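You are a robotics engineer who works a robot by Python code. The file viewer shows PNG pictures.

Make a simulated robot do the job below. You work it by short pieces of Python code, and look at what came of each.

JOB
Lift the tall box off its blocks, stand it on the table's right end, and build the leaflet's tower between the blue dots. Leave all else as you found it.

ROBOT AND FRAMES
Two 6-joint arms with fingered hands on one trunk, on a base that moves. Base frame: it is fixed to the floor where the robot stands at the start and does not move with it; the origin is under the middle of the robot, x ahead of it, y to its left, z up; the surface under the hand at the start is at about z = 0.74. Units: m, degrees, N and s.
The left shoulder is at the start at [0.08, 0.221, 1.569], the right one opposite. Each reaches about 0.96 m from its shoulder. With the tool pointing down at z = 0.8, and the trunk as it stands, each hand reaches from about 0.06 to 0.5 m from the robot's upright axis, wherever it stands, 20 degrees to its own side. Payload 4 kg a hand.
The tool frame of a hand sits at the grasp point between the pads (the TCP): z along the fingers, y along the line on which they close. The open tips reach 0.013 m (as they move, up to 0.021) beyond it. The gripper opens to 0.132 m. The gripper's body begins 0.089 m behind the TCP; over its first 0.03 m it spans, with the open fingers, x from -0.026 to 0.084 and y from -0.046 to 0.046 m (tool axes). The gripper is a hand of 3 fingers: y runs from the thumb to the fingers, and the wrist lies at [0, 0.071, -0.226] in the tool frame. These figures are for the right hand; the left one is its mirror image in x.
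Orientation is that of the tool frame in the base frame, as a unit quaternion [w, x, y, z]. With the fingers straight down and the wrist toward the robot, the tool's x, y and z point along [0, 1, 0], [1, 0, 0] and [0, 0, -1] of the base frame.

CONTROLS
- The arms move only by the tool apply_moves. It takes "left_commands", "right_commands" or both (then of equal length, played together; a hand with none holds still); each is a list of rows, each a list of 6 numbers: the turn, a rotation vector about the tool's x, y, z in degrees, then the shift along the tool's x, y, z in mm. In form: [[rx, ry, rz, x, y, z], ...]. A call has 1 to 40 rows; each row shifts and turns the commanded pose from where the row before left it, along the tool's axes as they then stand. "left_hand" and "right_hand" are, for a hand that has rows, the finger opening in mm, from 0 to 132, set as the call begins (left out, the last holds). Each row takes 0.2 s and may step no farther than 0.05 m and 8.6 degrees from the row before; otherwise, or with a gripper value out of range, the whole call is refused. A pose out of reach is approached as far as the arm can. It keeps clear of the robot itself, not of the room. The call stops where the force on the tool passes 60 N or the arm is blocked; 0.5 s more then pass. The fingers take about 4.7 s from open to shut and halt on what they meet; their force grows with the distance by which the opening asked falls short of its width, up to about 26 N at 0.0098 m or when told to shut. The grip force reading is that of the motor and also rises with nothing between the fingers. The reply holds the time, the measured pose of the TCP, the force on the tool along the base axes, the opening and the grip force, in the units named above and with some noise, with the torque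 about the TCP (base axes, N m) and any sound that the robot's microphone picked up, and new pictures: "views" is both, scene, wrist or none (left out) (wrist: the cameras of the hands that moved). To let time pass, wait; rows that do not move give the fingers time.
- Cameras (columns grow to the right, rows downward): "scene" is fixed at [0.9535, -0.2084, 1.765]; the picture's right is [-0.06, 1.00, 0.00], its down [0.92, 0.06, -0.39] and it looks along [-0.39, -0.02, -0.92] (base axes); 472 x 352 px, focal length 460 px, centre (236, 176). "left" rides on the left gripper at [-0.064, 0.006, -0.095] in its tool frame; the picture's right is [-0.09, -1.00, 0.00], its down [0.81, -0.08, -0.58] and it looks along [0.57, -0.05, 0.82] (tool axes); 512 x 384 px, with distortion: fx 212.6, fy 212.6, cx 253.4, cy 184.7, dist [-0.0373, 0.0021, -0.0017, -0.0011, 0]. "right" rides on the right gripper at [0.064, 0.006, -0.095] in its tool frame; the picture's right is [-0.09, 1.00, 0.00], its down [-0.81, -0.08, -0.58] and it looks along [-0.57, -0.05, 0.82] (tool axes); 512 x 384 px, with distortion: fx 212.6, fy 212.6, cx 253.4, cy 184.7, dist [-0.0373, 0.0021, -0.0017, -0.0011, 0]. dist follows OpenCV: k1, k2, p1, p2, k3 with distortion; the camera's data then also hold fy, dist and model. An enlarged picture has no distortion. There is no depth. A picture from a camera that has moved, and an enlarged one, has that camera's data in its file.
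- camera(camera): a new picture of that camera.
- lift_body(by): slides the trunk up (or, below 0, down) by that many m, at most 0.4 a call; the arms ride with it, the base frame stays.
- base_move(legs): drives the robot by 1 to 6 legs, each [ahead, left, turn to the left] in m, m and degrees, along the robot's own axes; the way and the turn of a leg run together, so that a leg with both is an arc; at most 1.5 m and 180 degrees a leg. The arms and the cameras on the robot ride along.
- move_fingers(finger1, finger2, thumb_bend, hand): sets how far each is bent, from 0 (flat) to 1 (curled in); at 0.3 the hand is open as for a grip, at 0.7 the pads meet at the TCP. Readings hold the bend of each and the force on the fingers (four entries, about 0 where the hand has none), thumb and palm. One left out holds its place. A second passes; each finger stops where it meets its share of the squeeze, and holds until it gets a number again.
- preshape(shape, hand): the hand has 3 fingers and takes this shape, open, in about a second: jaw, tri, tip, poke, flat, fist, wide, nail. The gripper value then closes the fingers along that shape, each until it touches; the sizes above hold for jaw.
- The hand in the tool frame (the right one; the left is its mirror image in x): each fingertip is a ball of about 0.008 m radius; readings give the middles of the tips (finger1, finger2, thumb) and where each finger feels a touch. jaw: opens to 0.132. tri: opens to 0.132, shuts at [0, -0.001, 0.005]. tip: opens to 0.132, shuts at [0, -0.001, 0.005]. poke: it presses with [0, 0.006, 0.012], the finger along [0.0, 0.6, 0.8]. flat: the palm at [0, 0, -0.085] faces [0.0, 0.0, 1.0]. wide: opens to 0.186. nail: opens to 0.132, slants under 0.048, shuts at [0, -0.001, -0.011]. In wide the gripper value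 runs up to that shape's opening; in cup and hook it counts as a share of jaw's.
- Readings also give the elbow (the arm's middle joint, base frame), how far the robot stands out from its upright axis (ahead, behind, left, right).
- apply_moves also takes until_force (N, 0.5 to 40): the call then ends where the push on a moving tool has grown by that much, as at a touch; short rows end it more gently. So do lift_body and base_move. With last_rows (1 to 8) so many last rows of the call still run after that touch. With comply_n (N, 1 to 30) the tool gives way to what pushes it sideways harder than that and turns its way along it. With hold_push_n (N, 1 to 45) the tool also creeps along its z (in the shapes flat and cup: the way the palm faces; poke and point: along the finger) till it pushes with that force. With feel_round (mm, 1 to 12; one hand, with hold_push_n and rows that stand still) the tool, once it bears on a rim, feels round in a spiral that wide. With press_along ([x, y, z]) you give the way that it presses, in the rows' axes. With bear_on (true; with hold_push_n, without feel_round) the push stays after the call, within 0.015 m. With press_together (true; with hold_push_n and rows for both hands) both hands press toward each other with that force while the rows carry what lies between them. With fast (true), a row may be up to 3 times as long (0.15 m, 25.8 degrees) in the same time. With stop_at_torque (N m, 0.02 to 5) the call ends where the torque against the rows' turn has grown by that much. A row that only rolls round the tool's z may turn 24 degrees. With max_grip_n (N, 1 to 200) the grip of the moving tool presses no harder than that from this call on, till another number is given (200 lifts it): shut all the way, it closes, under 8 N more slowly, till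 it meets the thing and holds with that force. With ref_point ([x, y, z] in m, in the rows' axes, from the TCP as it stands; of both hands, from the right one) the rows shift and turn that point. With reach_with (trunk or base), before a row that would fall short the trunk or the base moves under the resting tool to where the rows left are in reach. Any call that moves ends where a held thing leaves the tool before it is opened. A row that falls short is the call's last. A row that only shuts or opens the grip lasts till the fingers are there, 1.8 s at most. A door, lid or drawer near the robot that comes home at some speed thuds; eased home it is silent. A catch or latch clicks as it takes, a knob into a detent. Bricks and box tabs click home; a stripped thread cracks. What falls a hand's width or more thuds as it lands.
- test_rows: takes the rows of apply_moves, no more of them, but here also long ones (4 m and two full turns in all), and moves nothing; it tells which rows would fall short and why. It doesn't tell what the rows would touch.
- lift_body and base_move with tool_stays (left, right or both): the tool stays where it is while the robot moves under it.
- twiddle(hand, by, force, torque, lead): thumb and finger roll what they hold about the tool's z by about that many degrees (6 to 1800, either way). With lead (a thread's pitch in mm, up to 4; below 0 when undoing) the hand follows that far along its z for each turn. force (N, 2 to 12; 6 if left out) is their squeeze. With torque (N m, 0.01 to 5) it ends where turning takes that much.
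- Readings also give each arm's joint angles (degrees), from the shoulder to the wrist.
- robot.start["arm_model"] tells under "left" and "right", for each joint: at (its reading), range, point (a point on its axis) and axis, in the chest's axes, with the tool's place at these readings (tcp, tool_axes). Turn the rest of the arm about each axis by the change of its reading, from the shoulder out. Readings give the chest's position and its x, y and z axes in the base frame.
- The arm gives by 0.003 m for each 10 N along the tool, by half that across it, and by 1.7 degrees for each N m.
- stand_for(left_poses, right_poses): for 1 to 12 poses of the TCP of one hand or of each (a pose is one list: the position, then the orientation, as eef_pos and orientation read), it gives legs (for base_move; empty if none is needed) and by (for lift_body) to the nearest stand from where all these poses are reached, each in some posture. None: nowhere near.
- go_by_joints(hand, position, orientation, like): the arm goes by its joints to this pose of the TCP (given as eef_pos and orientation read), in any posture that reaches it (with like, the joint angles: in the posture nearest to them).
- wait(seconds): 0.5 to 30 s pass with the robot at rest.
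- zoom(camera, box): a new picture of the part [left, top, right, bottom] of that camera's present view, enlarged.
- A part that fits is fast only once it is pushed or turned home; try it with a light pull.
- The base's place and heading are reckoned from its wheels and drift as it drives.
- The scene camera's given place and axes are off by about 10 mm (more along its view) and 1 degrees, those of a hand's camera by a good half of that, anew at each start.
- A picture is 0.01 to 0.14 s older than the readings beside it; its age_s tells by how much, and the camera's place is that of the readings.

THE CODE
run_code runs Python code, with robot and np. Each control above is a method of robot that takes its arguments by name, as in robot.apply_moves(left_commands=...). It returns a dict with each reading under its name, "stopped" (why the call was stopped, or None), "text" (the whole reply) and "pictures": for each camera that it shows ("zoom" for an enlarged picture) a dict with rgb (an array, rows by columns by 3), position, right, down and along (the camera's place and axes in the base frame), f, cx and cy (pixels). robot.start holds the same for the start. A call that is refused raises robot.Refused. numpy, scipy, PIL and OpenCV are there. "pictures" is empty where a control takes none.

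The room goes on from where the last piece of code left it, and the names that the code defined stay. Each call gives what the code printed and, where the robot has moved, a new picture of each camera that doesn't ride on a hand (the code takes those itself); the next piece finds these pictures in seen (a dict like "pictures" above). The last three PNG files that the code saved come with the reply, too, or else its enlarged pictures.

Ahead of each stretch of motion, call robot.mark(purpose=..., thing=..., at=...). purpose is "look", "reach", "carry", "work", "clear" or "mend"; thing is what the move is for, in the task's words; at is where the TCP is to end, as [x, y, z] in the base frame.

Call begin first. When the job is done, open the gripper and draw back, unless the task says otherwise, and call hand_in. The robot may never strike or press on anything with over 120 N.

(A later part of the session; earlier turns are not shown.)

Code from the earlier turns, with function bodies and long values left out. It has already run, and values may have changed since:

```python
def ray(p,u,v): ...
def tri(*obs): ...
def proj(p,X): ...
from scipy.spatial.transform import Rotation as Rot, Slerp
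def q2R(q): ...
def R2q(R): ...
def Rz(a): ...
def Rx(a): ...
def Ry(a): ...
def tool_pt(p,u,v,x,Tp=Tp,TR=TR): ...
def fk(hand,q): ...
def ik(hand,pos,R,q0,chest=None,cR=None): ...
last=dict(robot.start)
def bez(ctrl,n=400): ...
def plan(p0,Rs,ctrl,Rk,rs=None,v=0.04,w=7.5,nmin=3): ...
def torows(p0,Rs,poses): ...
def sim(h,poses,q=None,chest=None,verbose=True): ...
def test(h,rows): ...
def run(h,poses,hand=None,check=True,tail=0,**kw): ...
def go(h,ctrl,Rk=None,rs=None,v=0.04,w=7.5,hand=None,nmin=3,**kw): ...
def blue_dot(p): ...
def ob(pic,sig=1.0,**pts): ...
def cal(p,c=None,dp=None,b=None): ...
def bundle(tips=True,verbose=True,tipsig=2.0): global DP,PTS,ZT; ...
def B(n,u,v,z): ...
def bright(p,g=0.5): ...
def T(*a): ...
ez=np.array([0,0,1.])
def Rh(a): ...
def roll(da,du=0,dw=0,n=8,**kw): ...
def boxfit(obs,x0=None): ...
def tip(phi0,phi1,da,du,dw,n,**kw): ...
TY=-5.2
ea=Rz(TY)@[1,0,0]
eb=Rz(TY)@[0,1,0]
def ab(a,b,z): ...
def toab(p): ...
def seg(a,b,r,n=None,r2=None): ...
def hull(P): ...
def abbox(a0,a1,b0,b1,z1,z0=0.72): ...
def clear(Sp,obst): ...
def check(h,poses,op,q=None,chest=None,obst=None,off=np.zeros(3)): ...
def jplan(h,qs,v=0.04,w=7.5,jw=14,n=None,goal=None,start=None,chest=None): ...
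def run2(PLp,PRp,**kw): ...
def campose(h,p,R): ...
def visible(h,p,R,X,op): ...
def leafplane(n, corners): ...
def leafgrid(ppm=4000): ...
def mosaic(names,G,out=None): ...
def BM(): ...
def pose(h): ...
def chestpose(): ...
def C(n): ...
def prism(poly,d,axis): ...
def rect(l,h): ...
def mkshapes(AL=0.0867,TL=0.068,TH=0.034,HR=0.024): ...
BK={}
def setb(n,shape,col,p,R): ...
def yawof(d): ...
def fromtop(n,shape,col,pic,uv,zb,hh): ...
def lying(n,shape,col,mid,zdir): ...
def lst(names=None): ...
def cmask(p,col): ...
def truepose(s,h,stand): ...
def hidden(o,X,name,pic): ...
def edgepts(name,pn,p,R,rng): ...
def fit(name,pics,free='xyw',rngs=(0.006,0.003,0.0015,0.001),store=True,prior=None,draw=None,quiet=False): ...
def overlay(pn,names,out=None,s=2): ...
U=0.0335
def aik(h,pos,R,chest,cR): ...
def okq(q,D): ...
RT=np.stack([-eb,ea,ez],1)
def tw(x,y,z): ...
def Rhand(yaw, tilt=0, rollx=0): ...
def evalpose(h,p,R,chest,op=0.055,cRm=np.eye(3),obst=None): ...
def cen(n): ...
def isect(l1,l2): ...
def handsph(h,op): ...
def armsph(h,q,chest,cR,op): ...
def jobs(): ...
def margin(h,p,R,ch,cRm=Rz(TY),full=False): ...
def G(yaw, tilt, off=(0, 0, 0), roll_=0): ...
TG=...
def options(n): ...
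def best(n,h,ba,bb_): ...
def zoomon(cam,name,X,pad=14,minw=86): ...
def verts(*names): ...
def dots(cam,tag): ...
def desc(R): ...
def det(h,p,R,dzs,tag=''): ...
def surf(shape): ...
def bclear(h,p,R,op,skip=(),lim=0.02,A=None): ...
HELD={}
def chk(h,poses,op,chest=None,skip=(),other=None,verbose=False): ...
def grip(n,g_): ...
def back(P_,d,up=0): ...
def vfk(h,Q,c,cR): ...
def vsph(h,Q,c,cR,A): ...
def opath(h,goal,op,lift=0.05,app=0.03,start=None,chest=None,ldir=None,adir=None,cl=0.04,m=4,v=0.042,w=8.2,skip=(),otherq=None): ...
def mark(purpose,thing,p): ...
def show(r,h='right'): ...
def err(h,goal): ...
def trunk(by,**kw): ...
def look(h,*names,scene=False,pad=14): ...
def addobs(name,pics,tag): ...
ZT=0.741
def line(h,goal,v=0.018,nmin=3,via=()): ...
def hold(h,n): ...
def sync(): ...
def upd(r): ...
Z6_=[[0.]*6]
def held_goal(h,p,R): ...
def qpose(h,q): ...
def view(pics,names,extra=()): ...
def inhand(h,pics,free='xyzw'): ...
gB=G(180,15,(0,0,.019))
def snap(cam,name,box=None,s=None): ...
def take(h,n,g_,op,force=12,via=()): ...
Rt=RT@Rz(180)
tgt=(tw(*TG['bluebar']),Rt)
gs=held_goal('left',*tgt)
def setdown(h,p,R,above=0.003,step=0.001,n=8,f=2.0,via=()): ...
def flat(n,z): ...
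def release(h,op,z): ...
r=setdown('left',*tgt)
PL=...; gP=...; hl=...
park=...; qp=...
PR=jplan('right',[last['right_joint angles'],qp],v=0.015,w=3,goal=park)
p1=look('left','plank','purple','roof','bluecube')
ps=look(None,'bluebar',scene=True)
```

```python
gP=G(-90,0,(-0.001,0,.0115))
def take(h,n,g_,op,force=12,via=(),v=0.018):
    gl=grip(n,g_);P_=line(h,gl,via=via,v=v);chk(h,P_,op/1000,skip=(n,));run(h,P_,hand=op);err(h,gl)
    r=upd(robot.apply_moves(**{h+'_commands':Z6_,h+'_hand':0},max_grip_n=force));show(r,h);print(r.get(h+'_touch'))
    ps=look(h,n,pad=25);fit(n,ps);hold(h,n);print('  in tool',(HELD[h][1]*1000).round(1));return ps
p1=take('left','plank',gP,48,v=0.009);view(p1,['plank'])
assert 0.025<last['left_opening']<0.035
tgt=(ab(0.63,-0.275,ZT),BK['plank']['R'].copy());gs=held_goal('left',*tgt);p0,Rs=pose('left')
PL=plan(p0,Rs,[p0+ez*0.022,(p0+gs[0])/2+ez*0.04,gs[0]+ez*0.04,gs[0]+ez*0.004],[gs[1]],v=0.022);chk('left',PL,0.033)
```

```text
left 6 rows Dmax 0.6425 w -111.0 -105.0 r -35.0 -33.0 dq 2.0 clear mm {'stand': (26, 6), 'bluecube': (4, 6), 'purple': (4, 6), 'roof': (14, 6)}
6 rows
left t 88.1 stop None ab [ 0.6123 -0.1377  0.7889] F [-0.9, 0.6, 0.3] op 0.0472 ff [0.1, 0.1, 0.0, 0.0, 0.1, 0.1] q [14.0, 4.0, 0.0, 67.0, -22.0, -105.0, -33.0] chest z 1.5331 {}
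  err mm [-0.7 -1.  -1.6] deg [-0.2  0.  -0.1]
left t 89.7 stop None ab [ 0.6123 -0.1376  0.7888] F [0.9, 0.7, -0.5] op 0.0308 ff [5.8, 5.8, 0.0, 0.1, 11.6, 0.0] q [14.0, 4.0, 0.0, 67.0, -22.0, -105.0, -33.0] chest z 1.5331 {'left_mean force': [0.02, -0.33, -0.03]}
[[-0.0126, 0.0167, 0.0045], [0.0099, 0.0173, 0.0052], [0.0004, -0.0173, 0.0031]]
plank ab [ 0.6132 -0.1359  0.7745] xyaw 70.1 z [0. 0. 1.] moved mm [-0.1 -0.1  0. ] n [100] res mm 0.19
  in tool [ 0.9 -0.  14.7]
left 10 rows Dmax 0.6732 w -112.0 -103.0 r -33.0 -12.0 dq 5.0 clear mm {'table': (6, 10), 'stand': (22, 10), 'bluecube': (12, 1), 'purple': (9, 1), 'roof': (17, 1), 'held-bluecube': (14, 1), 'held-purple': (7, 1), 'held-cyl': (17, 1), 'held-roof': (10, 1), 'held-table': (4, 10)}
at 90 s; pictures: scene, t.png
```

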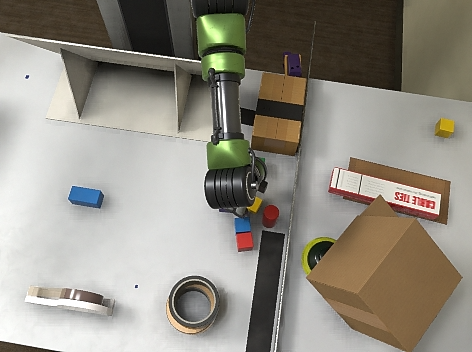

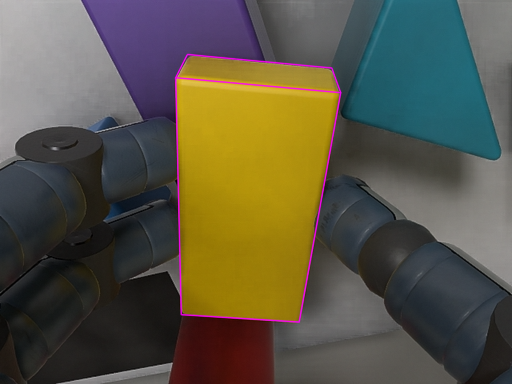

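```python
def touch(h,n=9,step=0.001,f=2.0):
    p0,Rs=pose(h);return run(h,[(p0-ez*step*i,Rs) for i in range(1,n+1)],until_force=f)
mark('carry','yellow plank, off the purple bar',gs[0]);run('left',PL);err('left',gs)
r=touch('left');err('left',gs);assert r['stopped']
release('left',44,ZT)
for t in(0,3,6):
  for off in(-0.017,-0.0185):
    g_=G(-90,t,(off,0,.022));print(t,off,bclear('left',*grip('purple',g_),0.042,('purple',)));Rt=RT@Rz(180);det('left',tw(*TG['purple'])+Rt@g_[0]+ea*.003,Rt@g_[1],(0.12,0.13))
gU=G(-90,3,(-0.018,0,.022));hl=back(grip('purple',gU),0,0.032);p0,Rs=pose('left')
PL=plan(p0,Rs,[p0+ez*0.035,p0+ez*0.06+eb*0.02,hl[0]+ez*0.012-eb*0.015,hl[0]],[Rs,hl[1]],[0,0.15,1],v=0.025);chk('left',PL,0.044)
mark('reach','purple bar',grip('purple',gU)[0]);run('left',PL);err('left',hl)
p1=look('left','purple','roof','bluecube',pad=25)
for n in('purple','roof','bluecube'):fit(n,p1,rngs=(0.003,0.0015,0.001))
ps=look(None,'plank',scene=True);fit('plank',ps);view(p1+ps,['plank','purple','roof','bluecube'])
```

```text
10 rows
left t 92.2 stop None ab [ 0.6288 -0.2738  0.7617] F [0.4, 0.0, -0.9] op 0.0308 ff [5.8, 5.8, 0.0, 0.1, 11.6, 0.1] q [-7.0, 8.0, 0.0, 56.0, -8.0, -104.0, -12.0] chest z 1.5331 {}
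  err mm [-0.9  2.   6. ] deg [-0.1  0.   0.1]
9 rows
left t 94.4 stop stopped in row 9 (left hand): the force on the tool changed by as much ab [ 0.6309 -0.2747  0.755 ] F [0.4, -0.6, 0.0] op 0.0304 ff [5.7, 5.7, 0.0, 0.0, 11.4, 0.0] q [-7.0, 9.0, 0.0, 54.0, -8.0, -102.0, -12.0] chest z 1.5331 {}
  err mm [ 1.2  1.1 -0.7] deg [-0.1  0.   0.1]
left t 95.6 stop None ab [ 0.6307 -0.2746  0.7551] F [0.2, -0.5, 0.5] op 0.0434 ff [0.0, 0.0, 0.1, 0.1, 0.0, 0.1] q [-7.0, 9.0, 0.0, 54.0, -8.0, -102.0, -12.0] chest z 1.5331 {'left_mean force': [-0.14, -0.17, 0.4]}
0 -0.017 {'bluecube': 1.2, 'roof': 4.0}
 y0: [0.12 e33 w-100 r36 c47] [0.13 e38 w-103 r37 c40] 
0 -0.0185 {'bluecube': 2.7, 'roof': 4.6}
 y0: [0.12 e33 w-99 r36 c48] [0.13 e38 w-102 r37 c41] 
3 -0.017 {'bluecube': 2.2, 'roof': 4.4}
 y0: [0.12 e27 w-98 r37 c56] [0.13 e34 w-102 r39 c47] 
3 -0.0185 {'bluecube': 3.6, 'roof': 5.0}
 y0: [0.12 e26 w-98 r37 c57] [0.13 e33 w-101 r39 c48] 
6 -0.017 {'bluecube': 3.2, 'roof': 4.8}
 y0: [0.13 e27 w-100 r40 c57] 
6 -0.0185 {'bluecube': 4.6, 'roof': 5.5}
 y0: [0.13 e26 w-100 r40 c58] 
left 8 rows Dmax 0.6714 w -114.0 -104.0 r -12.0 -4.0 dq 6.0 clear mm {'table': (9, 1), 'stand': (22, 1), 'plank': (5, 1), 'purple': (16, 8), 'bluecube': (17, 8)}
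8 rows
left t 97.7 stop None ab [ 0.6168 -0.1816  0.7986] F [0.0, 0.3, 1.4] op 0.0439 ff [0.0, 0.1, 0.0, 0.0, 0.1, 0.0] q [10.0, 4.0, 0.0, 68.0, -6.0, -112.0, -5.0] chest z 1.5331 {}
  err mm [-1.8 -2.  -0.9] deg [-0.3  0.2 -0.1]
purple ab [ 0.617  -0.1615  0.741 ] xyaw 94.1 z [0. 0. 1.] moved mm [-0.3 -0.1  0. ] n [118] res mm 0.04
roof ab [ 0.5541 -0.1568  0.7578] xyaw 103.9 z [0.971 0.241 0.   ] moved mm [0.5 0.1 0. ] n [55] res mm 0.06
bluecube ab [ 0.6699 -0.1336  0.741 ] xyaw 104.8 z [0. 0. 1.] moved mm [ 2.8 -0.1  0. ] n [4] res mm 0.02
plank ab [ 0.6296 -0.273   0.741 ] xyaw 70.0 z [0. 0. 1.] moved mm [-1.3  0.9  0. ] n [73] res mm 0.05
at 98 s; pictures: scene, t.png
```

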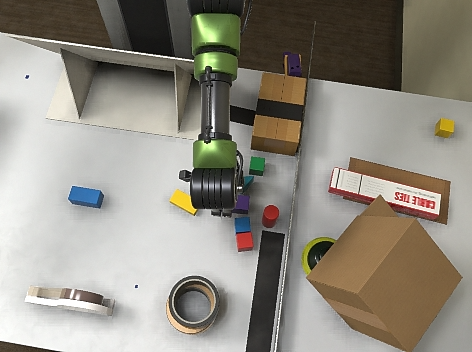

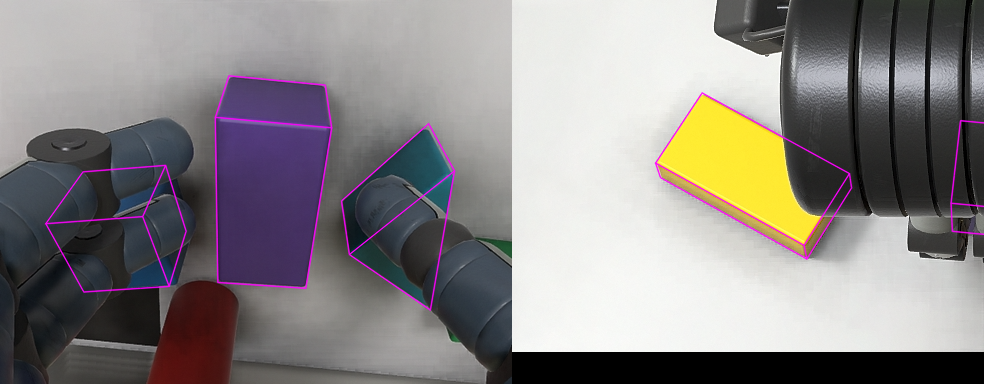

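```python
BK['bluecube']['p']=ab(0.667,-0.1336,ZT)
gU=G(-90,3,(-0.0175,0,.022))
p1=take('left','purple',gU,44,force=16,v=0.012);view(p1,['purple'])
bb_=BK['bluebar'];RT=bb_['R']@Rz(180);TO=bb_['p']-RT@TG['bluebar']
def tw(x,y,z):return TO+RT@[x,y,z]
tgt=(tw(*TG['purple']),RT@Rz(180));gs=held_goal('left',*tgt);hl=(gs[0]+ez*0.102-eb*0.005,gs[1])
PL=opath('left',hl,0.033,lift=0.04,app=0,cl=0.03);chk('left',PL,0.033,verbose=True)
c_=chestpose()[0]-ez*0.09;chk('left',[(hl[0]-ez*.09,hl[1]),gs],0.045,c_,verbose=True)
```

```text
left 5 rows Dmax 0.6643 w -112.0 -106.0 r -4.0 -4.0 dq 3.0 clear mm {'table': (13, 5), 'stand': (22, 5), 'bluecube': (2, 5), 'roof': (4, 5)}
5 rows
left t 99.0 stop None ab [ 0.6191 -0.178   0.77  ] F [-1.2, -0.2, 0.1] op 0.0439 ff [0.0, 0.1, 0.1, 0.0, 0.0, 0.0] q [10.0, 7.0, 0.0, 60.0, -6.0, -106.0, -4.0] chest z 1.5331 {}
  err mm [0.8 1.2 2.5] deg [ 0.3 -0.   0. ]
left t 100.4 stop None ab [ 0.6195 -0.1766  0.7692] F [0.2, 0.1, -1.0] op 0.0309 ff [7.4, 7.5, 0.0, 0.0, 15.0, 0.1] q [10.0, 7.0, 0.0, 60.0, -6.0, -106.0, -4.0] chest z 1.5331 {'left_mean force': [0.07, 0.1, -0.06]}
[[-0.012, 0.0161, 0.0044], [0.0115, 0.0159, 0.0046], [-0.0002, -0.0181, 0.0031]]
purple ab [ 0.6182 -0.1614  0.741 ] xyaw 94.1 z [0. 0. 1.] moved mm [1.2 0.1 0. ] n [117] res mm 0.11
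  in tool [14.8 -0.3 29. ]
1 [ 0.6211 -0.1778  0.7825] [   9.    7.    0.   63.   -6. -108.   -4.]
2 [ 0.6265 -0.1856  0.8061] [   7.    3.    0.   72.   -6. -111.   -1.]
3 [ 0.6257 -0.2134  0.8348] [   1.   -3.    0.   84.   -4. -112.    8.]
4 [ 0.6175 -0.2428  0.8616] [  -6.   -8.    0.   94.   -3. -111.   17.]
5 [ 0.6083 -0.2756  0.8835] [ -13.  -12.    0.  101.   -0. -111.   26.]
6 [ 0.6105 -0.3149  0.8827] [ -19.  -10.    0.   99.    3. -111.   33.]
7 [ 0.6227 -0.3508  0.8681] [ -23.   -4.    0.   91.    6. -111.   35.]
8 [ 0.636  -0.3875  0.8568] [ -26.    2.    0.   82.    9. -111.   37.]
9 [ 0.6436 -0.4272  0.8566] [ -29.    7.    0.   76.   13. -111.   39.]
10 [ 0.6459 -0.4675  0.862 ] [ -32.   11.    0.   72.   16. -111.   41.]
11 [ 0.6502 -0.5078  0.864 ] [ -35.   17.    0.   64.   18. -110.   42.]
12 [ 0.6561 -0.5479  0.8662] [ -38.   25.    0.   51.   21. -109.   42.]
13 [ 0.6586 -0.5745  0.8696] [ -39.   31.    0.   42.   22. -106.   41.]
14 [ 0.6595 -0.588   0.871 ] [ -40.   33.    0.   38.   23. -105.   40.]
left 14 rows Dmax 0.7023 w -112.0 -105.0 r -4.0 42.0 dq 13.0 clear mm {'table': (28, 1), 'stand': (25, 1), 'bluecube': (7, 1), 'roof': (16, 1), 'held-bluecube': (11, 2), 'held-roof': (16, 1), 'held-table': (13, 1)}
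1 [ 0.6595 -0.588   0.781 ] [ -40.   33.    0.   38.   23. -105.   40.]
2 [ 0.6595 -0.583   0.769 ] [ -40.   34.    0.   34.   23. -102.   39.]
left 2 rows Dmax 0.7073 w -105.0 -102.0 r 39.0 40.0 dq 4.0 clear mm {'table': (14, 2), 'held-bluebar': (1, 2), 'held-table': (0, 2)}
at 100 s; pictures: scene, t.png
```

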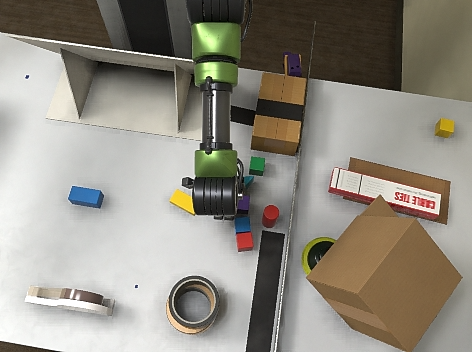

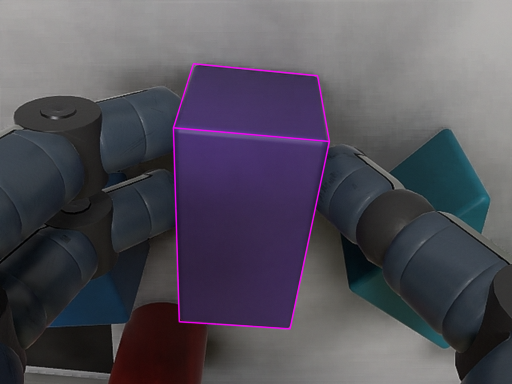

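```python
mark('carry','purple bar',gs[0]);run('left',PL);err('left',hl)
trunk(-0.09)
ps=look('left','purple','bluebar',scene=True,pad=20)
fit('purple',ps[:1],'xyzuvw',store=False);fit('purple',ps,'xyzuvw',store=False)
for pn in ps:fit('purple',[pn],store=False);fit('bluebar',[pn],store=False,rngs=(0.003,0.0015,0.001))
view(ps,['purple','bluebar'])
```

```text
14 rows
left t 103.9 stop None ab [ 0.6575 -0.5888  0.8737] F [-0.5, 0.1, -0.2] op 0.0309 ff [7.4, 7.5, 0.0, 0.0, 14.9, 0.0] q [-40.0, 31.0, 0.0, 43.0, 23.0, -106.0, 42.0] chest z 1.535 {}
  err mm [-2.  -0.8  2.7] deg [-0.  -0.1 -0.1]
left t 105.6 stop None ab [ 0.6581 -0.5887  0.7843] F [0.1, 0.3, -0.3] op 0.0309 ff [7.4, 7.5, 0.0, 0.0, 14.9, 0.0] q [-40.0, 31.0, 0.0, 43.0, 23.0, -106.0, 42.0] chest z 1.4452 {}
right t 105.6 stop None ab [ 0.8038 -0.8458  1.0555] F [0.1, -0.7, -0.6] op 0.0801 ff [5.6, 6.7, 0.0, 0.0, 12.3, 0.0] q [36.0, 2.0, 0.0, 113.0, 55.0, -100.0, 25.0] chest z 1.4452 {}
purple ab [ 0.6572 -0.5728  0.7561] xyaw 90.2 z [0.014 0.015 1.   ] moved mm [-0.4 -0.5  0.4] n [117] res mm 0.06
purple ab [ 0.6575 -0.5722  0.7554] xyaw 89.9 z [ 0.009 -0.007  1.   ] moved mm [-0.1  0.1 -0.2] n [117, 55] res mm 0.17
purple ab [ 0.6577 -0.5724  0.7556] xyaw 90.0 z [-0.002  0.002  1.   ] moved mm [ 0.1 -0.2  0. ] n [117] res mm 0.09
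bluebar ab [ 0.6579 -0.4994  0.741 ] xyaw 90.1 z [0. 0. 1.] moved mm [-1.2 -0.8  0. ] n [64] res mm 0.02
purple ab [ 0.6587 -0.572   0.7556] xyaw 90.2 z [-0.002  0.002  1.   ] moved mm [1.1 0.2 0. ] n [55] res mm 0.09
bluebar ab [ 0.6592 -0.4986  0.741 ] xyaw 90.1 z [0. 0. 1.] moved mm [ 0. -0.  0.] n [57] res mm 0.06
at 106 s; pictures: scene, t.png
```

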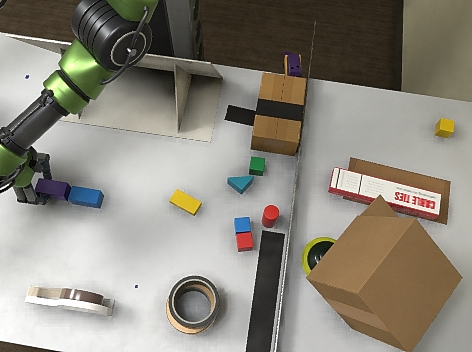

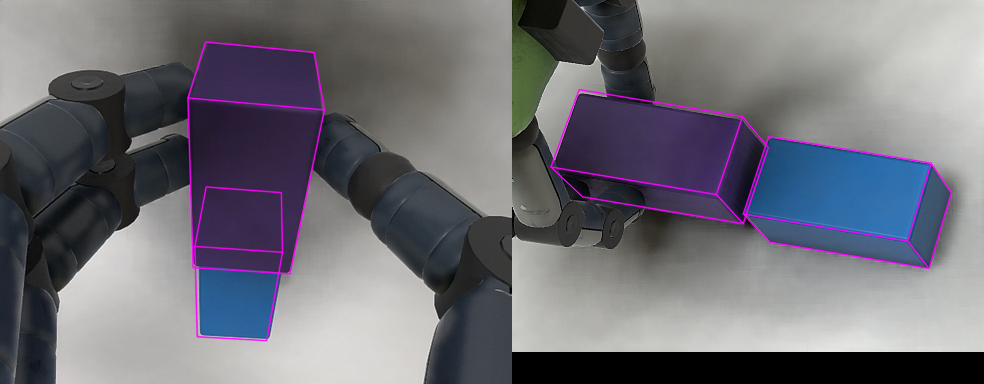

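```python
def align(h,refs,pics,target,wts=None):
    """refit the held block against the reference blocks in each picture; returns the shift that it needs"""
    n=HELD[h][0];ds=[];ys=[]
    for pn in pics:
        p,R=fit(n,[pn],store=False,rngs=(0.004,0.002,0.001));o=[fit(m,[pn],'xy',store=False,rngs=(0.003,0.0015,0.001),prior=[.002]*7)[0]-BK[m]['p'] for m in refs]
        ds.append(p-np.mean(o,0));ys.append(R)
    BK[n].update(p=np.average(ds,0,wts),R=Rot.from_matrix(ys).mean(wts).as_matrix());hold(h,n)
    print('to go mm',[(toab(target[0]-d)*1000).round(1) for d in ds],'turn',toab(np.degrees(Rot.from_matrix(target[1]@BK[n]['R'].T).as_rotvec())).round(1))
align('left',['bluebar'],ps,tgt)
r=setdown('left',*tgt);assert r['stopped']
ps=look('left','purple','bluebar',scene=True,pad=20);flat('purple',ZT);align('left',['bluebar'],ps,tgt);view(ps,['purple','bluebar'])
```

```text
purple ab [ 0.6577 -0.5724  0.7556] xyaw 90.0 z [-0.002  0.002  1.   ] moved mm [ 0.1 -0.2  0. ] n [117] res mm 0.09
bluebar ab [ 0.6579 -0.4994  0.741 ] xyaw 90.1 z [0. 0. 1.] moved mm [-1.2 -0.8  0. ] n [64] res mm 0.02
purple ab [ 0.6587 -0.572   0.7556] xyaw 90.2 z [-0.002  0.002  1.   ] moved mm [1.1 0.2 0. ] n [55] res mm 0.1
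bluebar ab [ 0.6592 -0.4986  0.741 ] xyaw 90.1 z [0. 0. 1.] moved mm [ 0. -0.  0.] n [57] res mm 0.07
to go mm [array([  0.3,   5. , -14.6]), array([  0.5,   5.4, -14.6])] turn [0.1 0.1 0. ]
4 rows
left t 107.0 stop None ab [ 0.6599 -0.5816  0.7714] F [0.0, -0.3, -0.7] op 0.0309 ff [7.5, 7.5, 0.1, 0.1, 14.8, 0.0] q [-40.0, 32.0, 0.0, 39.0, 23.0, -104.0, 40.0] chest z 1.4451 {}
  err mm [1.5 1.8 2.4] deg [-0.1 -0.   0.1]
8 rows
left t 108.8 stop stopped in row 6 (left hand): the force on the tool changed by as much ab [ 0.6603 -0.5839  0.7689] F [-0.6, 0.3, 0.2] op 0.0314 ff [7.2, 8.3, 0.1, 0.1, 15.6, 0.1] q [-40.0, 32.0, 0.0, 38.0, 23.0, -103.0, 40.0] chest z 1.4451 {}
  err mm [ 1.9 -0.5 -0.1] deg [-0.  -0.1 -0. ]
purple ab [ 0.6595 -0.5673  0.741 ] xyaw 90.2 z [0. 0. 1.] moved mm [-1.4 -0.2  0. ] n [117] res mm 0.14
bluebar ab [ 0.6589 -0.4965  0.741 ] xyaw 90.1 z [0. 0. 1.] moved mm [-0.2  2.   0. ] n [76] res mm 0.19
purple ab [ 0.6599 -0.5668  0.741 ] xyaw 90.4 z [0. 0. 1.] moved mm [-1.   0.2  0. ] n [44] res mm 0.05
bluebar ab [ 0.6592 -0.498   0.741 ] xyaw 90.1 z [0. 0. 1.] moved mm [0.1 0.6 0. ] n [64] res mm 0.09
to go mm [array([-0.5,  2.8,  0. ]), array([-0.5,  0.8,  0. ])] turn [ 0.   0.  -0.2]
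at 109 s; pictures: scene, t.png
```

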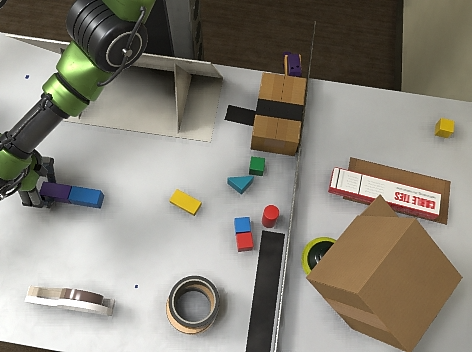

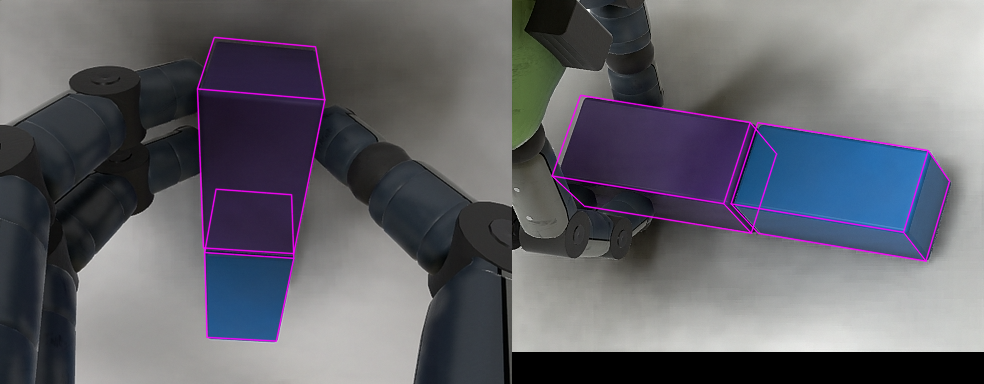

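```python
release('left',48,ZT)
trunk(0.095)
gG=G(0,10,(0,0,.02));det('left',*grip('green',gG),(0.029,));det('left',tw(*TG['green'])+RT@Rz(180)@gG[0],RT@Rz(180)@gG[1],(0.029,))
hl=back(grip('green',gG),0,0.04);PL=opath('left',hl,0.05,lift=0,app=0.02);chk('left',PL,0.05);chk('left',[grip('green',gG)],0.048,skip=('green',))
```

```text
left t 110.1 stop None ab [ 0.6596 -0.5826  0.7679] F [0.0, 0.1, 0.8] op 0.0475 ff [0.0, 0.0, 0.0, 0.0, 0.1, 0.1] q [-40.0, 32.0, 0.0, 38.0, 23.0, -103.0, 40.0] chest z 1.4451 {'left_mean force': [0.27, -0.29, 0.23]}
left t 111.8 stop None ab [ 0.6601 -0.584   0.8634] F [1.0, -0.4, 0.0] op 0.0481 ff [0.0, 0.0, 0.0, 0.0, 0.1, 0.0] q [-40.0, 33.0, 0.0, 37.0, 23.0, -103.0, 39.0] chest z 1.5397 {}
right t 111.8 stop None ab [ 0.8038 -0.8463  1.149 ] F [0.4, 0.0, -0.5] op 0.0801 ff [5.5, 6.6, 0.1, 0.0, 12.4, 0.0] q [36.0, 2.0, 0.0, 113.0, 55.0, -100.0, 25.0] chest z 1.5397 {}
 y92: [0.029 e69 w-98 r53 c21] 
 y90: [0.029 e42 w-58 r102 c61] 
left 14 rows Dmax 0.7035 w -111.0 -103.0 r 40.0 60.0 dq 8.0 clear mm {'stand': (29, 11), 'smallbox': (25, 14), 'rail': (33, 14)}
left 1 rows Dmax 0.6354 w -98.0 -98.0 r 52.0 52.0 dq 0 clear mm {'table': (9, 1), 'stand': (18, 1), 'smallbox': (25, 1), 'rail': (29, 1)}
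at 112 s; pictures: scene
```

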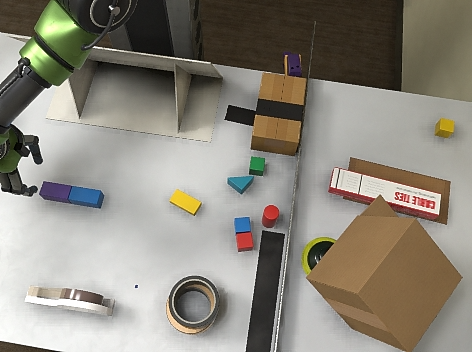

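```python
mark('reach','green cube',grip('green',gG)[0]);run('left',PL);err('left',hl)
ps=look(None,'purple','bluebar',scene=True);fit('purple',ps,rngs=(0.003,0.001));fit('bluebar',ps,rngs=(0.003,0.001))
TO=(BK['purple']['p']+BK['bluebar']['p'])/2
p1=look('left','green',pad=25);fit('green',p1,rngs=(0.003,0.0015,0.001))
p1=take('left','green',gG,48);assert 0.025<last['left_opening']<0.035
tgt=(tw(*TG['green']),RT@Rz(180));gs=held_goal('left',*tgt);hl=(gs[0]+ez*0.012,gs[1])
PL=opath('left',hl,0.033,lift=0.045,app=0.03,cl=0.035);chk('left',PL,0.033);chk('left',[gs],0.048,verbose=True);view(p1+ps,['green','purple','bluebar'])
```

```text
14 rows
left t 115.5 stop None ab [ 0.5131 -0.1235  0.8064] F [-1.1, 0.2, 0.6] op 0.0482 ff [0.0, 0.0, 0.0, 0.0, 0.1, 0.0] q [40.0, -7.0, 0.0, 80.0, 26.0, -105.0, 56.0] chest z 1.5398 {}
  err mm [-2.  -0.2  1. ] deg [ 0.1 -0.   0.1]
purple ab [ 0.6593 -0.5663  0.741 ] xyaw 90.1 z [0. 0. 1.] moved mm [-0.   0.7  0. ] n [51] res mm 0.06
bluebar ab [ 0.6592 -0.4981  0.741 ] xyaw 90.2 z [0. 0. 1.] moved mm [0.1 0.5 0. ] n [61] res mm 0.06
green ab [ 0.5146 -0.1217  0.741 ] xyaw 91.2 z [0. 0. 1.] moved mm [0.3 1.7 0. ] n [71] res mm 0.1
left 5 rows Dmax 0.6359 w -104.0 -98.0 r 52.0 56.0 dq 4.0 clear mm {'table': (9, 5), 'stand': (18, 5), 'smallbox': (23, 1), 'rail': (28, 5)}
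5 rows
left t 117.0 stop None ab [ 0.5148 -0.1217  0.7662] F [0.5, -0.5, -0.5] op 0.0482 ff [0.1, 0.0, 0.0, 0.1, 0.1, 0.1] q [40.0, -4.0, 0.0, 69.0, 25.0, -98.0, 52.0] chest z 1.5398 {}
  err mm [-0.6 -0.   0.8] deg [0.1 0.2 0.3]
left t 118.5 stop None ab [ 0.5143 -0.1216  0.7658] F [0.0, -0.3, -0.1] op 0.0313 ff [5.3, 5.5, 0.0, 0.0, 10.6, 0.1] q [40.0, -4.0, 0.0, 69.0, 25.0, -98.0, 52.0] chest z 1.5398 {'left_mean force': [-0.25, 0.04, 0.16]}
[[-0.0122, 0.016, 0.0051], [0.0118, 0.017, 0.005], [0.0003, -0.0172, 0.003]]
green ab [ 0.5142 -0.1221  0.741 ] xyaw 91.4 z [0. 0. 1.] moved mm [-0.4 -0.4  0. ] n [78] res mm 0.11
  in tool [-4.7 -0.2 23.9]
left 16 rows Dmax 0.6856 w -107.0 -60.0 r 54.0 107.0 dq 7.0 clear mm {'table': (23, 1), 'stand': (21, 1), 'smallbox': (25, 1), 'rail': (32, 1), 'held-roof': (15, 1), 'held-table': (13, 1), 'held-smallbox': (30, 1), 'held-purple': (12, 16), 'held-bluebar': (19, 16)}
1 [ 0.659  -0.5628  0.7989] [-32.  21.   0.  43.  47. -58. 102.]
left 1 rows Dmax 0.6945 w -58.0 -58.0 r 102.0 102.0 dq 0 clear mm {'purple': (10, 1), 'bluebar': (9, 1), 'held-purple': (-1, 1), 'held-bluebar': (15, 1), 'held-table': (33, 1)}
at 119 s; pictures: scene, t.png
```

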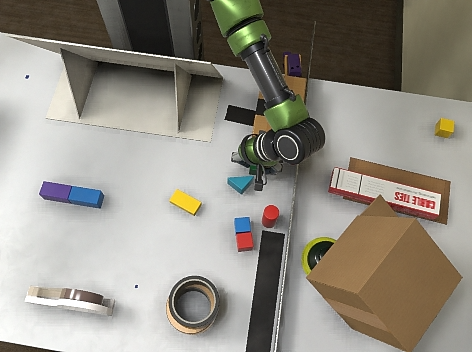

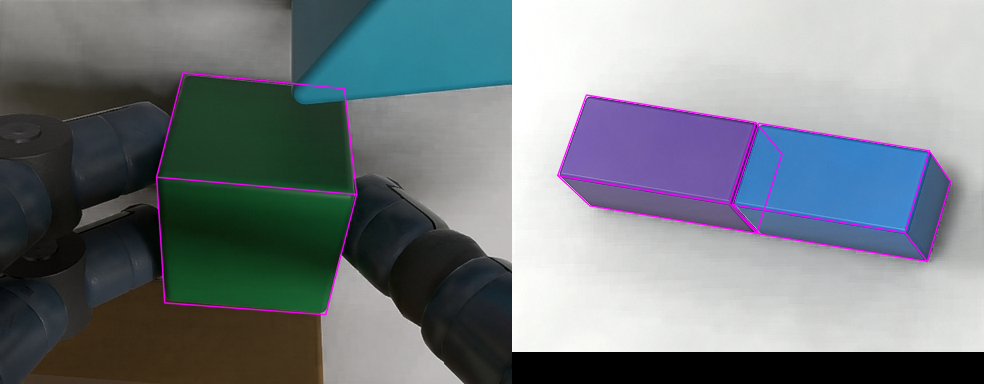

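```python
mark('carry','green cube',gs[0]);run('left',PL);err('left',hl)
ps=look('left','green','purple','bluebar',scene=True,pad=15);align('left',['purple','bluebar'],ps,tgt);view(ps,['green','purple','bluebar'])
```

```text
16 rows
left t 123.1 stop None ab [ 0.6591 -0.5627  0.8109] F [0.4, 0.2, -0.4] op 0.0307 ff [5.3, 5.4, 0.0, 0.0, 10.5, 0.1] q [-32.0, 18.0, 0.0, 51.0, 45.0, -61.0, 106.0] chest z 1.5392 {}
  err mm [0.1 0.1 0. ] deg [-0.2 -0.  -0.4]
green ab [ 0.6598 -0.5632  0.7862] xyaw 89.7 z [-0.     0.005  1.   ] moved mm [0.2 0.  0. ] n [84] res mm 0.07
purple ab [ 0.6596 -0.5652  0.741 ] xyaw 90.1 z [0. 0. 1.] moved mm [0.3 1.1 0. ] n [79] res mm 0.05
bluebar ab [ 0.6596 -0.4975  0.741 ] xyaw 90.2 z [0. 0. 1.] moved mm [0.4 0.6 0. ] n [71] res mm 0.06
green ab [ 0.6597 -0.5632  0.7862] xyaw 89.7 z [-0.     0.005  1.   ] moved mm [0. 0. 0.] n [2] res mm 0.0
purple ab [ 0.6592 -0.5663  0.741 ] xyaw 90.1 z [0. 0. 1.] moved mm [-0.2 -0.   0. ] n [11] res mm 0.05
bluebar ab [ 0.6593 -0.4977  0.741 ] xyaw 90.2 z [0. 0. 1.] moved mm [0.  0.3 0. ] n [76] res mm 0.09
to go mm [array([ -0.1,   1.1, -11.7]), array([ -0.4,   0.4, -11.7])] turn [0.3 0.  0.4]
at 123 s; pictures: scene, t.png
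```

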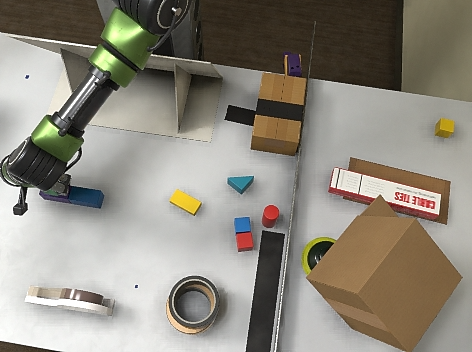

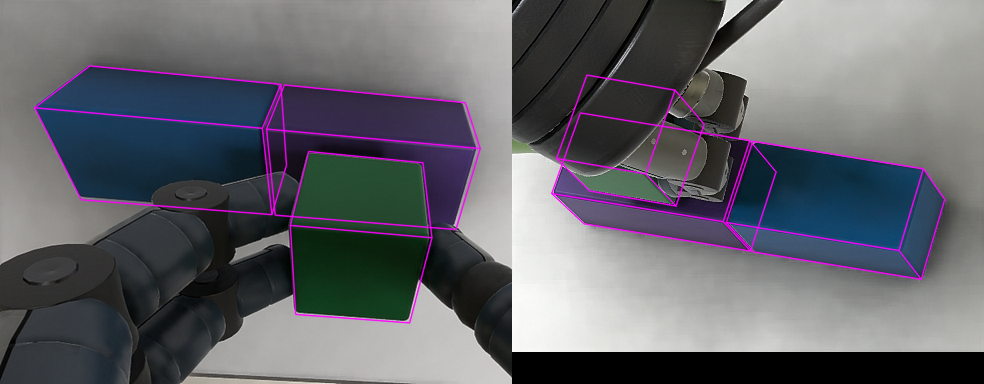

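```python
r=setdown('left',*tgt);assert r['stopped'];release('left',48,ZT+U)
BK['cyl']['R']=Rz(TY)
for y in(30,60,90):
    g_=G(y,0,(0,0,.053));det('left',*grip('cyl',g_),(0.029,));print(bclear('left',*grip('cyl',g_),0.05,('cyl',)))
gC=G(50,0,(0,0,.053));gC=(gC[0]-gC[1][:,1]*0.0015,gC[1]);hl=back(grip('cyl',gC),0,0.035);PL=opath('left',hl,0.05,lift=0.04,app=0.02);chk('left',PL,0.05)
mark('reach','red cylinder',grip('cyl',gC)[0]);run('left',PL);err('left',hl)
ps=look(None,'green','purple','bluebar',scene=True)
for n in('green','purple','bluebar'):fit(n,ps,rngs=(0.003,0.001))
p1=look('left','cyl',pad=25);fit('cyl',p1,'xy',rngs=(0.003,0.0015,0.001));view(p1+ps,['cyl','green','purple','bluebar'])
```

```text
3 rows
left t 124.2 stop None ab [ 0.6588 -0.5619  0.8019] F [0.9, -0.3, -0.5] op 0.0307 ff [5.3, 5.3, 0.0, 0.1, 10.6, 0.1] q [-32.0, 18.0, 0.0, 48.0, 46.0, -59.0, 104.0] chest z 1.5392 {}
  err mm [-0.2  0.5  3. ] deg [-0.2 -0.   0. ]
8 rows
left t 126.2 stop stopped in row 8 (left hand): the force on the tool changed by as much ab [ 0.6588 -0.5621  0.7987] F [0.3, 0.3, 0.5] op 0.0307 ff [5.5, 5.6, 0.0, 0.0, 10.7, 0.0] q [-32.0, 19.0, 0.0, 47.0, 46.0, -59.0, 104.0] chest z 1.5391 {}
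  err mm [-0.2  0.3 -0.2] deg [-0.1 -0.  -0. ]
left t 127.5 stop None ab [ 0.6587 -0.5621  0.7987] F [0.2, -0.4, -0.2] op 0.0477 ff [0.1, 0.1, 0.0, 0.0, 0.1, 0.0] q [-32.0, 19.0, 0.0, 47.0, 46.0, -59.0, 104.0] chest z 1.5392 {'left_mean force': [-0.01, 0.34, 0.25]}
 y30: [0.029 e50 w-107 r2 c52] 
{}
 y60: [0.029 e53 w-104 r26 c49] 
{}
 y90: [0.029 e59 w-95 r50 c45] 
{'bluecube': 16.0}
left 16 rows Dmax 0.6842 w -113.0 -60.0 r 20.0 108.0 dq 9.0 clear mm {'rail': (20, 16), 'green': (8, 1), 'cyl': (19, 16)}
16 rows
left t 131.8 stop None ab [ 0.6399 -0.077   0.8352] F [0.2, -0.6, 0.2] op 0.0483 ff [0.0, 0.0, 0.1, 0.0, 0.1, 0.0] q [32.0, 12.0, 0.0, 65.0, 13.0, -114.0, 20.0] chest z 1.5393 {}
  err mm [ 1.1 -0.2  1.7] deg [ 0.1 -0.   0.3]
green ab [ 0.6582 -0.5625  0.7745] xyaw 90.3 z [0. 0. 1.] moved mm [-0.8  0.2  0. ] n [74] res mm 0.07
purple ab [ 0.6594 -0.5663  0.741 ] xyaw 90.0 z [0. 0. 1.] moved mm [ 0. -0.  0.] n [28] res mm 0.04
bluebar ab [ 0.6592 -0.498   0.741 ] xyaw 90.2 z [0. 0. 1.] moved mm [-0.  0.  0.] n [57] res mm 0.05
cyl ab [ 0.6404 -0.0767  0.741 ] xyaw 0.0 z [0. 0. 1.] moved mm [ 0.7 -1.   0. ] n [88] res mm 0.12
at 132 s; pictures: scene, t.png
```

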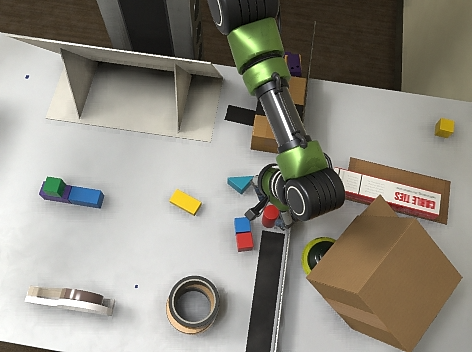

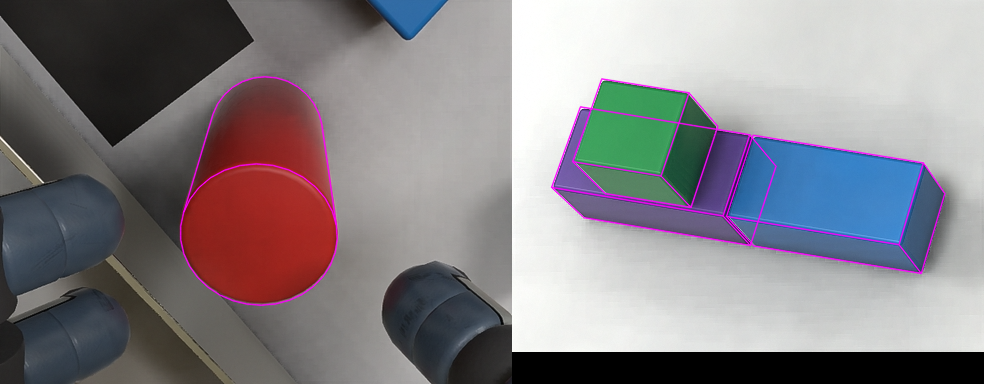

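```python
p1=take('left','cyl',gC,44,force=10);assert 0.02<last['left_opening']<0.035
fit('cyl',p1,'xyzuv',store=False)
Rh_=Rhand(5);Rt=Rz(yawof((Rh_@HELD['left'][2])[:,0]));tgt=(tw(*TG['cyl']),Rt);gs=held_goal('left',*tgt);hl=(gs[0]+ez*0.012,gs[1])
PL=opath('left',hl,0.033,lift=0.04,app=0.015,cl=0.03);chk('left',PL,0.033);chk('left',[gs],0.048,verbose=True)
mark('carry','red cylinder',gs[0]);run('left',PL);err('left',hl)
ps=look('left','cyl','bluebar','green',scene=True,pad=15);fit('cyl',ps[:1],'xyzuv',store=False);fit('cyl',ps[1:],'xyuv',store=False);fit('cyl',ps,'xyzuv',store=False);view(ps,['cyl','green','purple','bluebar'])
```

```text
left 5 rows Dmax 0.6766 w -113.0 -106.0 r 19.0 20.0 dq 4.0 clear mm {'rail': (2, 5)}
5 rows
left t 133.3 stop None ab [ 0.6378 -0.0768  0.7988] F [-0.2, -0.5, 0.5] op 0.0431 ff [0.0, 0.1, 0.1, 0.0, 0.0, 0.0] q [31.0, 14.0, 0.0, 54.0, 12.0, -107.0, 18.0] chest z 1.5393 {}
  err mm [-1.7  1.1  0.3] deg [ 0.1 -0.  -0.2]
left t 134.7 stop None ab [ 0.6378 -0.0771  0.7985] F [-0.1, 0.1, -0.7] op 0.028 ff [4.2, 4.3, 0.1, 0.1, 8.5, 0.1] q [31.0, 14.0, 0.0, 54.0, 12.0, -107.0, 18.0] chest z 1.5393 {'left_mean force': [0.0, 0.22, -0.12]}
[[-0.0076, 0.0162, 0.0051], [0.0083, 0.016, 0.0055], [-0.0002, -0.0153, 0.004]]
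cyl ab [ 0.6394 -0.0767  0.741 ] xyaw 6.7 z [0. 0. 1.] moved mm [-1.  0.  0.] n [69] res mm 0.12
  in tool [-0.8  1.7 57.5]
cyl ab [ 0.6394 -0.077   0.7419] xyaw 6.7 z [0.013 0.    1.   ] moved mm [ 0.  -0.3  0.9] n [71] res mm 0.03
left 15 rows Dmax 0.677 w -112.0 -106.0 r 19.0 40.0 dq 11.0 clear mm {'rail': (9, 1), 'held-table': (13, 1), 'held-rail': (24, 3), 'held-bluebar': (12, 15)}
1 [ 0.6574 -0.5009  0.832 ] [ -31.   22.    0.   48.   22. -104.   35.]
left 1 rows Dmax 0.6854 w -104.0 -104.0 r 35.0 35.0 dq 0 clear mm {'held-purple': (16, 1), 'held-bluebar': (-1, 1), 'held-table': (33, 1)}
15 rows
left t 139.0 stop None ab [ 0.658  -0.5011  0.8462] F [-0.1, -0.9, -0.6] op 0.0269 ff [4.1, 4.6, 0.0, 0.1, 8.8, 0.0] q [-30.0, 19.0, 0.0, 56.0, 23.0, -108.0, 36.0] chest z 1.5392 {}
  err mm [ 0.6 -0.1  2.2] deg [-0.4 -0.1  0.2]
cyl ab [ 0.6584 -0.5021  0.7889] xyaw -37.9 z [0.025 0.01  1.   ] moved mm [-1.2 -0.6  0.4] n [76] res mm 0.08
cyl ab [ 0.6591 -0.5009  0.7885] xyaw -37.9 z [0.014 0.008 1.   ] moved mm [-0.6  0.5  0. ] n [51] res mm 0.04
cyl ab [ 0.6585 -0.5015  0.7879] xyaw -37.9 z [0.021 0.013 1.   ] moved mm [-1.1 -0.  -0.6] n [76, 51] res mm 0.09
at 139 s; pictures: scene, t.png
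```

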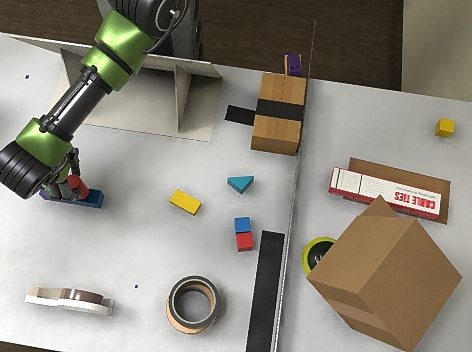

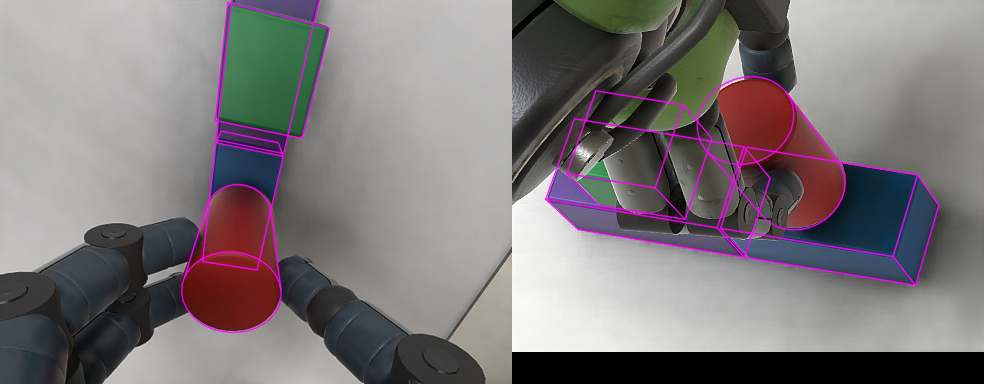

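```python
fit('cyl',ps,'xyzuv');hold('left','cyl');tgt=(tgt[0],Rz(yawof(BK['cyl']['R'][:,0])))
fit('bluebar',ps[1:],'xy',store=False);fit('green',ps[:1],'xy',store=False)
r=setdown('left',*tgt);assert r['stopped'];release('left',50,ZT+U)
for t in(10,13,16):
    g_=G(-90,t,(0,0,.02));det('left',*grip('yellow',g_),(0.09,0.1,0.11),f'pick {t}');Rt=RT@Rz(180);det('left',tw(*TG['yellow'])+Rt@g_[0],Rt@g_[1],(0.08,0.09,0.1,0.11),'  place')
for k in(0,180):det('right',*held_goal('right',tw(*TG['arch']),RT@Rz(k)),(0.07,0.08,0.09,0.1,0.11),'arch')
```

```text
cyl ab [ 0.6585 -0.5015  0.7879] xyaw -37.9 z [0.021 0.013 1.   ] moved mm [-1.1 -0.  -0.6] n [76, 51] res mm 0.09
bluebar ab [ 0.6593 -0.4976  0.741 ] xyaw 90.2 z [0. 0. 1.] moved mm [0.1 0.4 0. ] n [42] res mm 0.06
green ab [ 0.6581 -0.5628  0.7745] xyaw 90.3 z [0. 0. 1.] moved mm [-0.2 -0.3  0. ] n [56] res mm 0.11
3 rows
left t 139.9 stop None ab [ 0.6555 -0.5007  0.8347] F [0.0, 0.4, -0.1] op 0.0269 ff [4.2, 4.6, 0.0, 0.1, 8.8, 0.1] q [-31.0, 20.0, 0.0, 54.0, 22.0, -105.0, 36.0] chest z 1.5392 {}
  err mm [-1.8  0.7  2.2] deg [0.1 0.1 0.1]
8 rows
left t 141.7 stop stopped in row 6 (left hand): the force on the tool changed by as much ab [ 0.6576 -0.5004  0.8336] F [-0.7, 0.0, 0.8] op 0.0287 ff [4.7, 5.0, 0.1, 0.0, 9.6, 0.0] q [-31.0, 20.0, 0.0, 53.0, 22.0, -104.0, 36.0] chest z 1.5391 {}
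  err mm [0.3 1.  1.1] deg [0.1 0.  0.1]
left t 142.9 stop None ab [ 0.6575 -0.5004  0.8337] F [0.0, 0.5, 0.1] op 0.0488 ff [0.0, 0.1, 0.0, 0.1, 0.0, 0.0] q [-31.0, 20.0, 0.0, 53.0, 22.0, -104.0, 36.0] chest z 1.5392 {'left_mean force': [0.25, -0.13, 0.33]}
pick 10 y-5: [0.1 e25 w-64 r-59 c81] [0.11 e32 w-67 r-63 c81] 
  place y0: [0.08 e37 w-108 r44 c83] [0.09 e41 w-110 r45 c69] [0.1 e45 w-113 r46 c57] [0.11 e48 w-115 r46 c45] 
pick 13 y-5: [0.09 e25 w-61 r-56 c87] [0.1 e33 w-64 r-59 c87] [0.11 e38 w-67 r-62 c87] 
  place y0: [0.08 e31 w-106 r45 c94] [0.09 e36 w-109 r46 c79] [0.1 e40 w-112 r47 c65] [0.11 e44 w-115 r48 c52] 
pick 16 y-5: [0.09 e32 w-61 r-55 c87] [0.1 e38 w-64 r-58 c87] [0.11 e42 w-66 r-61 c87] 
  place y0: [0.08 e19 w-102 r45 c106] [0.09 e29 w-107 r47 c93] [0.1 e34 w-111 r48 c76] [0.11 e39 w-114 r49 c62] 
arch y-91: [0.07 e23 w-96 r107 c51] [0.08 e31 w-100 r111 c51] [0.09 e37 w-102 r114 c51] [0.1 e41 w-104 r116 c51] [0.11 e45 w-106 r118 c47] 
arch y89: [0.07 e90 w-93 r-16 c-24] [0.08 e92 w-94 r-17 c-26] [0.09 e94 w-95 r-19 c-29] [0.1 e96 w-95 r-20 c-31] [0.11 e98 w-96 r-21 c-33]
at 143 s; pictures: scene
```

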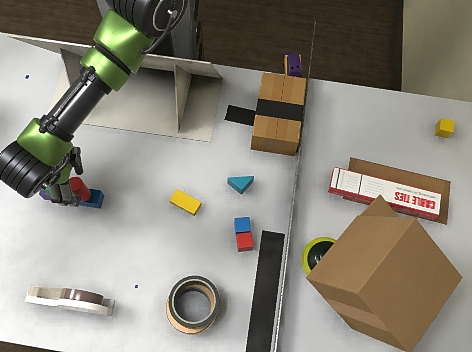

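```python
gY=G(-90,15,(0,0,.02));hl=back(grip('yellow',gY),0,0.035+0.061);PL=opath('left',hl,0.05,lift=0.033,app=0);chk('left',PL,0.05)
print([bclear('left',p,R,0.049).get('cyl') for p,R in PL[:5]]);assert min(bclear('left',p,R,0.049).get('cyl',20) for p,R in PL[:6])>4
mark('reach','yellow cube',grip('yellow',gY)[0]);run('left',PL);err('left',hl);trunk(-0.061)
ps=look(None,'green','purple','bluebar','cyl',scene=True)
for n in('green','cyl'):fit(n,ps,'xy',rngs=(0.003,0.001))
p1=look('left','yellow',pad=25);fit('yellow',p1,rngs=(0.004,0.002,0.001));view(p1+ps,['yellow','cyl','green','purple','bluebar'])
```

```text
left 26 rows Dmax 0.6892 w -112.0 -69.0 r -64.0 54.0 dq 10.0 clear mm {'cyl': (9, 1)}
[8.5, 18.4, None, None, None]
26 rows
left t 149.5 stop None ab [0.3303 0.3213 0.8561] F [-0.9, -0.5, 0.2] op 0.0495 ff [0.0, 0.1, 0.0, 0.0, 0.0, 0.0] q [81.0, 26.0, 0.0, 45.0, -45.0, -68.0, -64.0] chest z 1.5389 {}
  err mm [ 0.1  0.1 -5.2] deg [-0.2  0.1  0.3]
left t 150.9 stop None ab [0.3296 0.3213 0.7947] F [0.6, -0.1, 0.1] op 0.0495 ff [0.0, 0.0, 0.1, 0.0, 0.1, 0.0] q [81.0, 26.0, 0.0, 45.0, -45.0, -68.0, -64.0] chest z 1.478 {}
right t 150.9 stop None ab [ 0.8047 -0.8432  1.0902] F [0.2, -0.3, -0.7] op 0.0816 ff [6.2, 6.5, 0.1, 0.0, 12.9, 0.0] q [36.0, 3.0, 0.0, 113.0, 55.0, -100.0, 25.0] chest z 1.478 {}
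green ab [ 0.6583 -0.5625  0.7745] xyaw 90.3 z [0. 0. 1.] moved mm [0.1 0.  0. ] n [75] res mm 0.08
cyl ab [ 0.66   -0.5007  0.7745] xyaw -37.8 z [0. 0. 1.] moved mm [ 0.5 -0.5  0. ] n [90] res mm 0.1
yellow ab [0.3287 0.3236 0.741 ] xyaw 84.5 z [0. 0. 1.] moved mm [-1.7  1.2  0. ] n [84] res mm 0.03
at 151 s; pictures: scene, t.png
```

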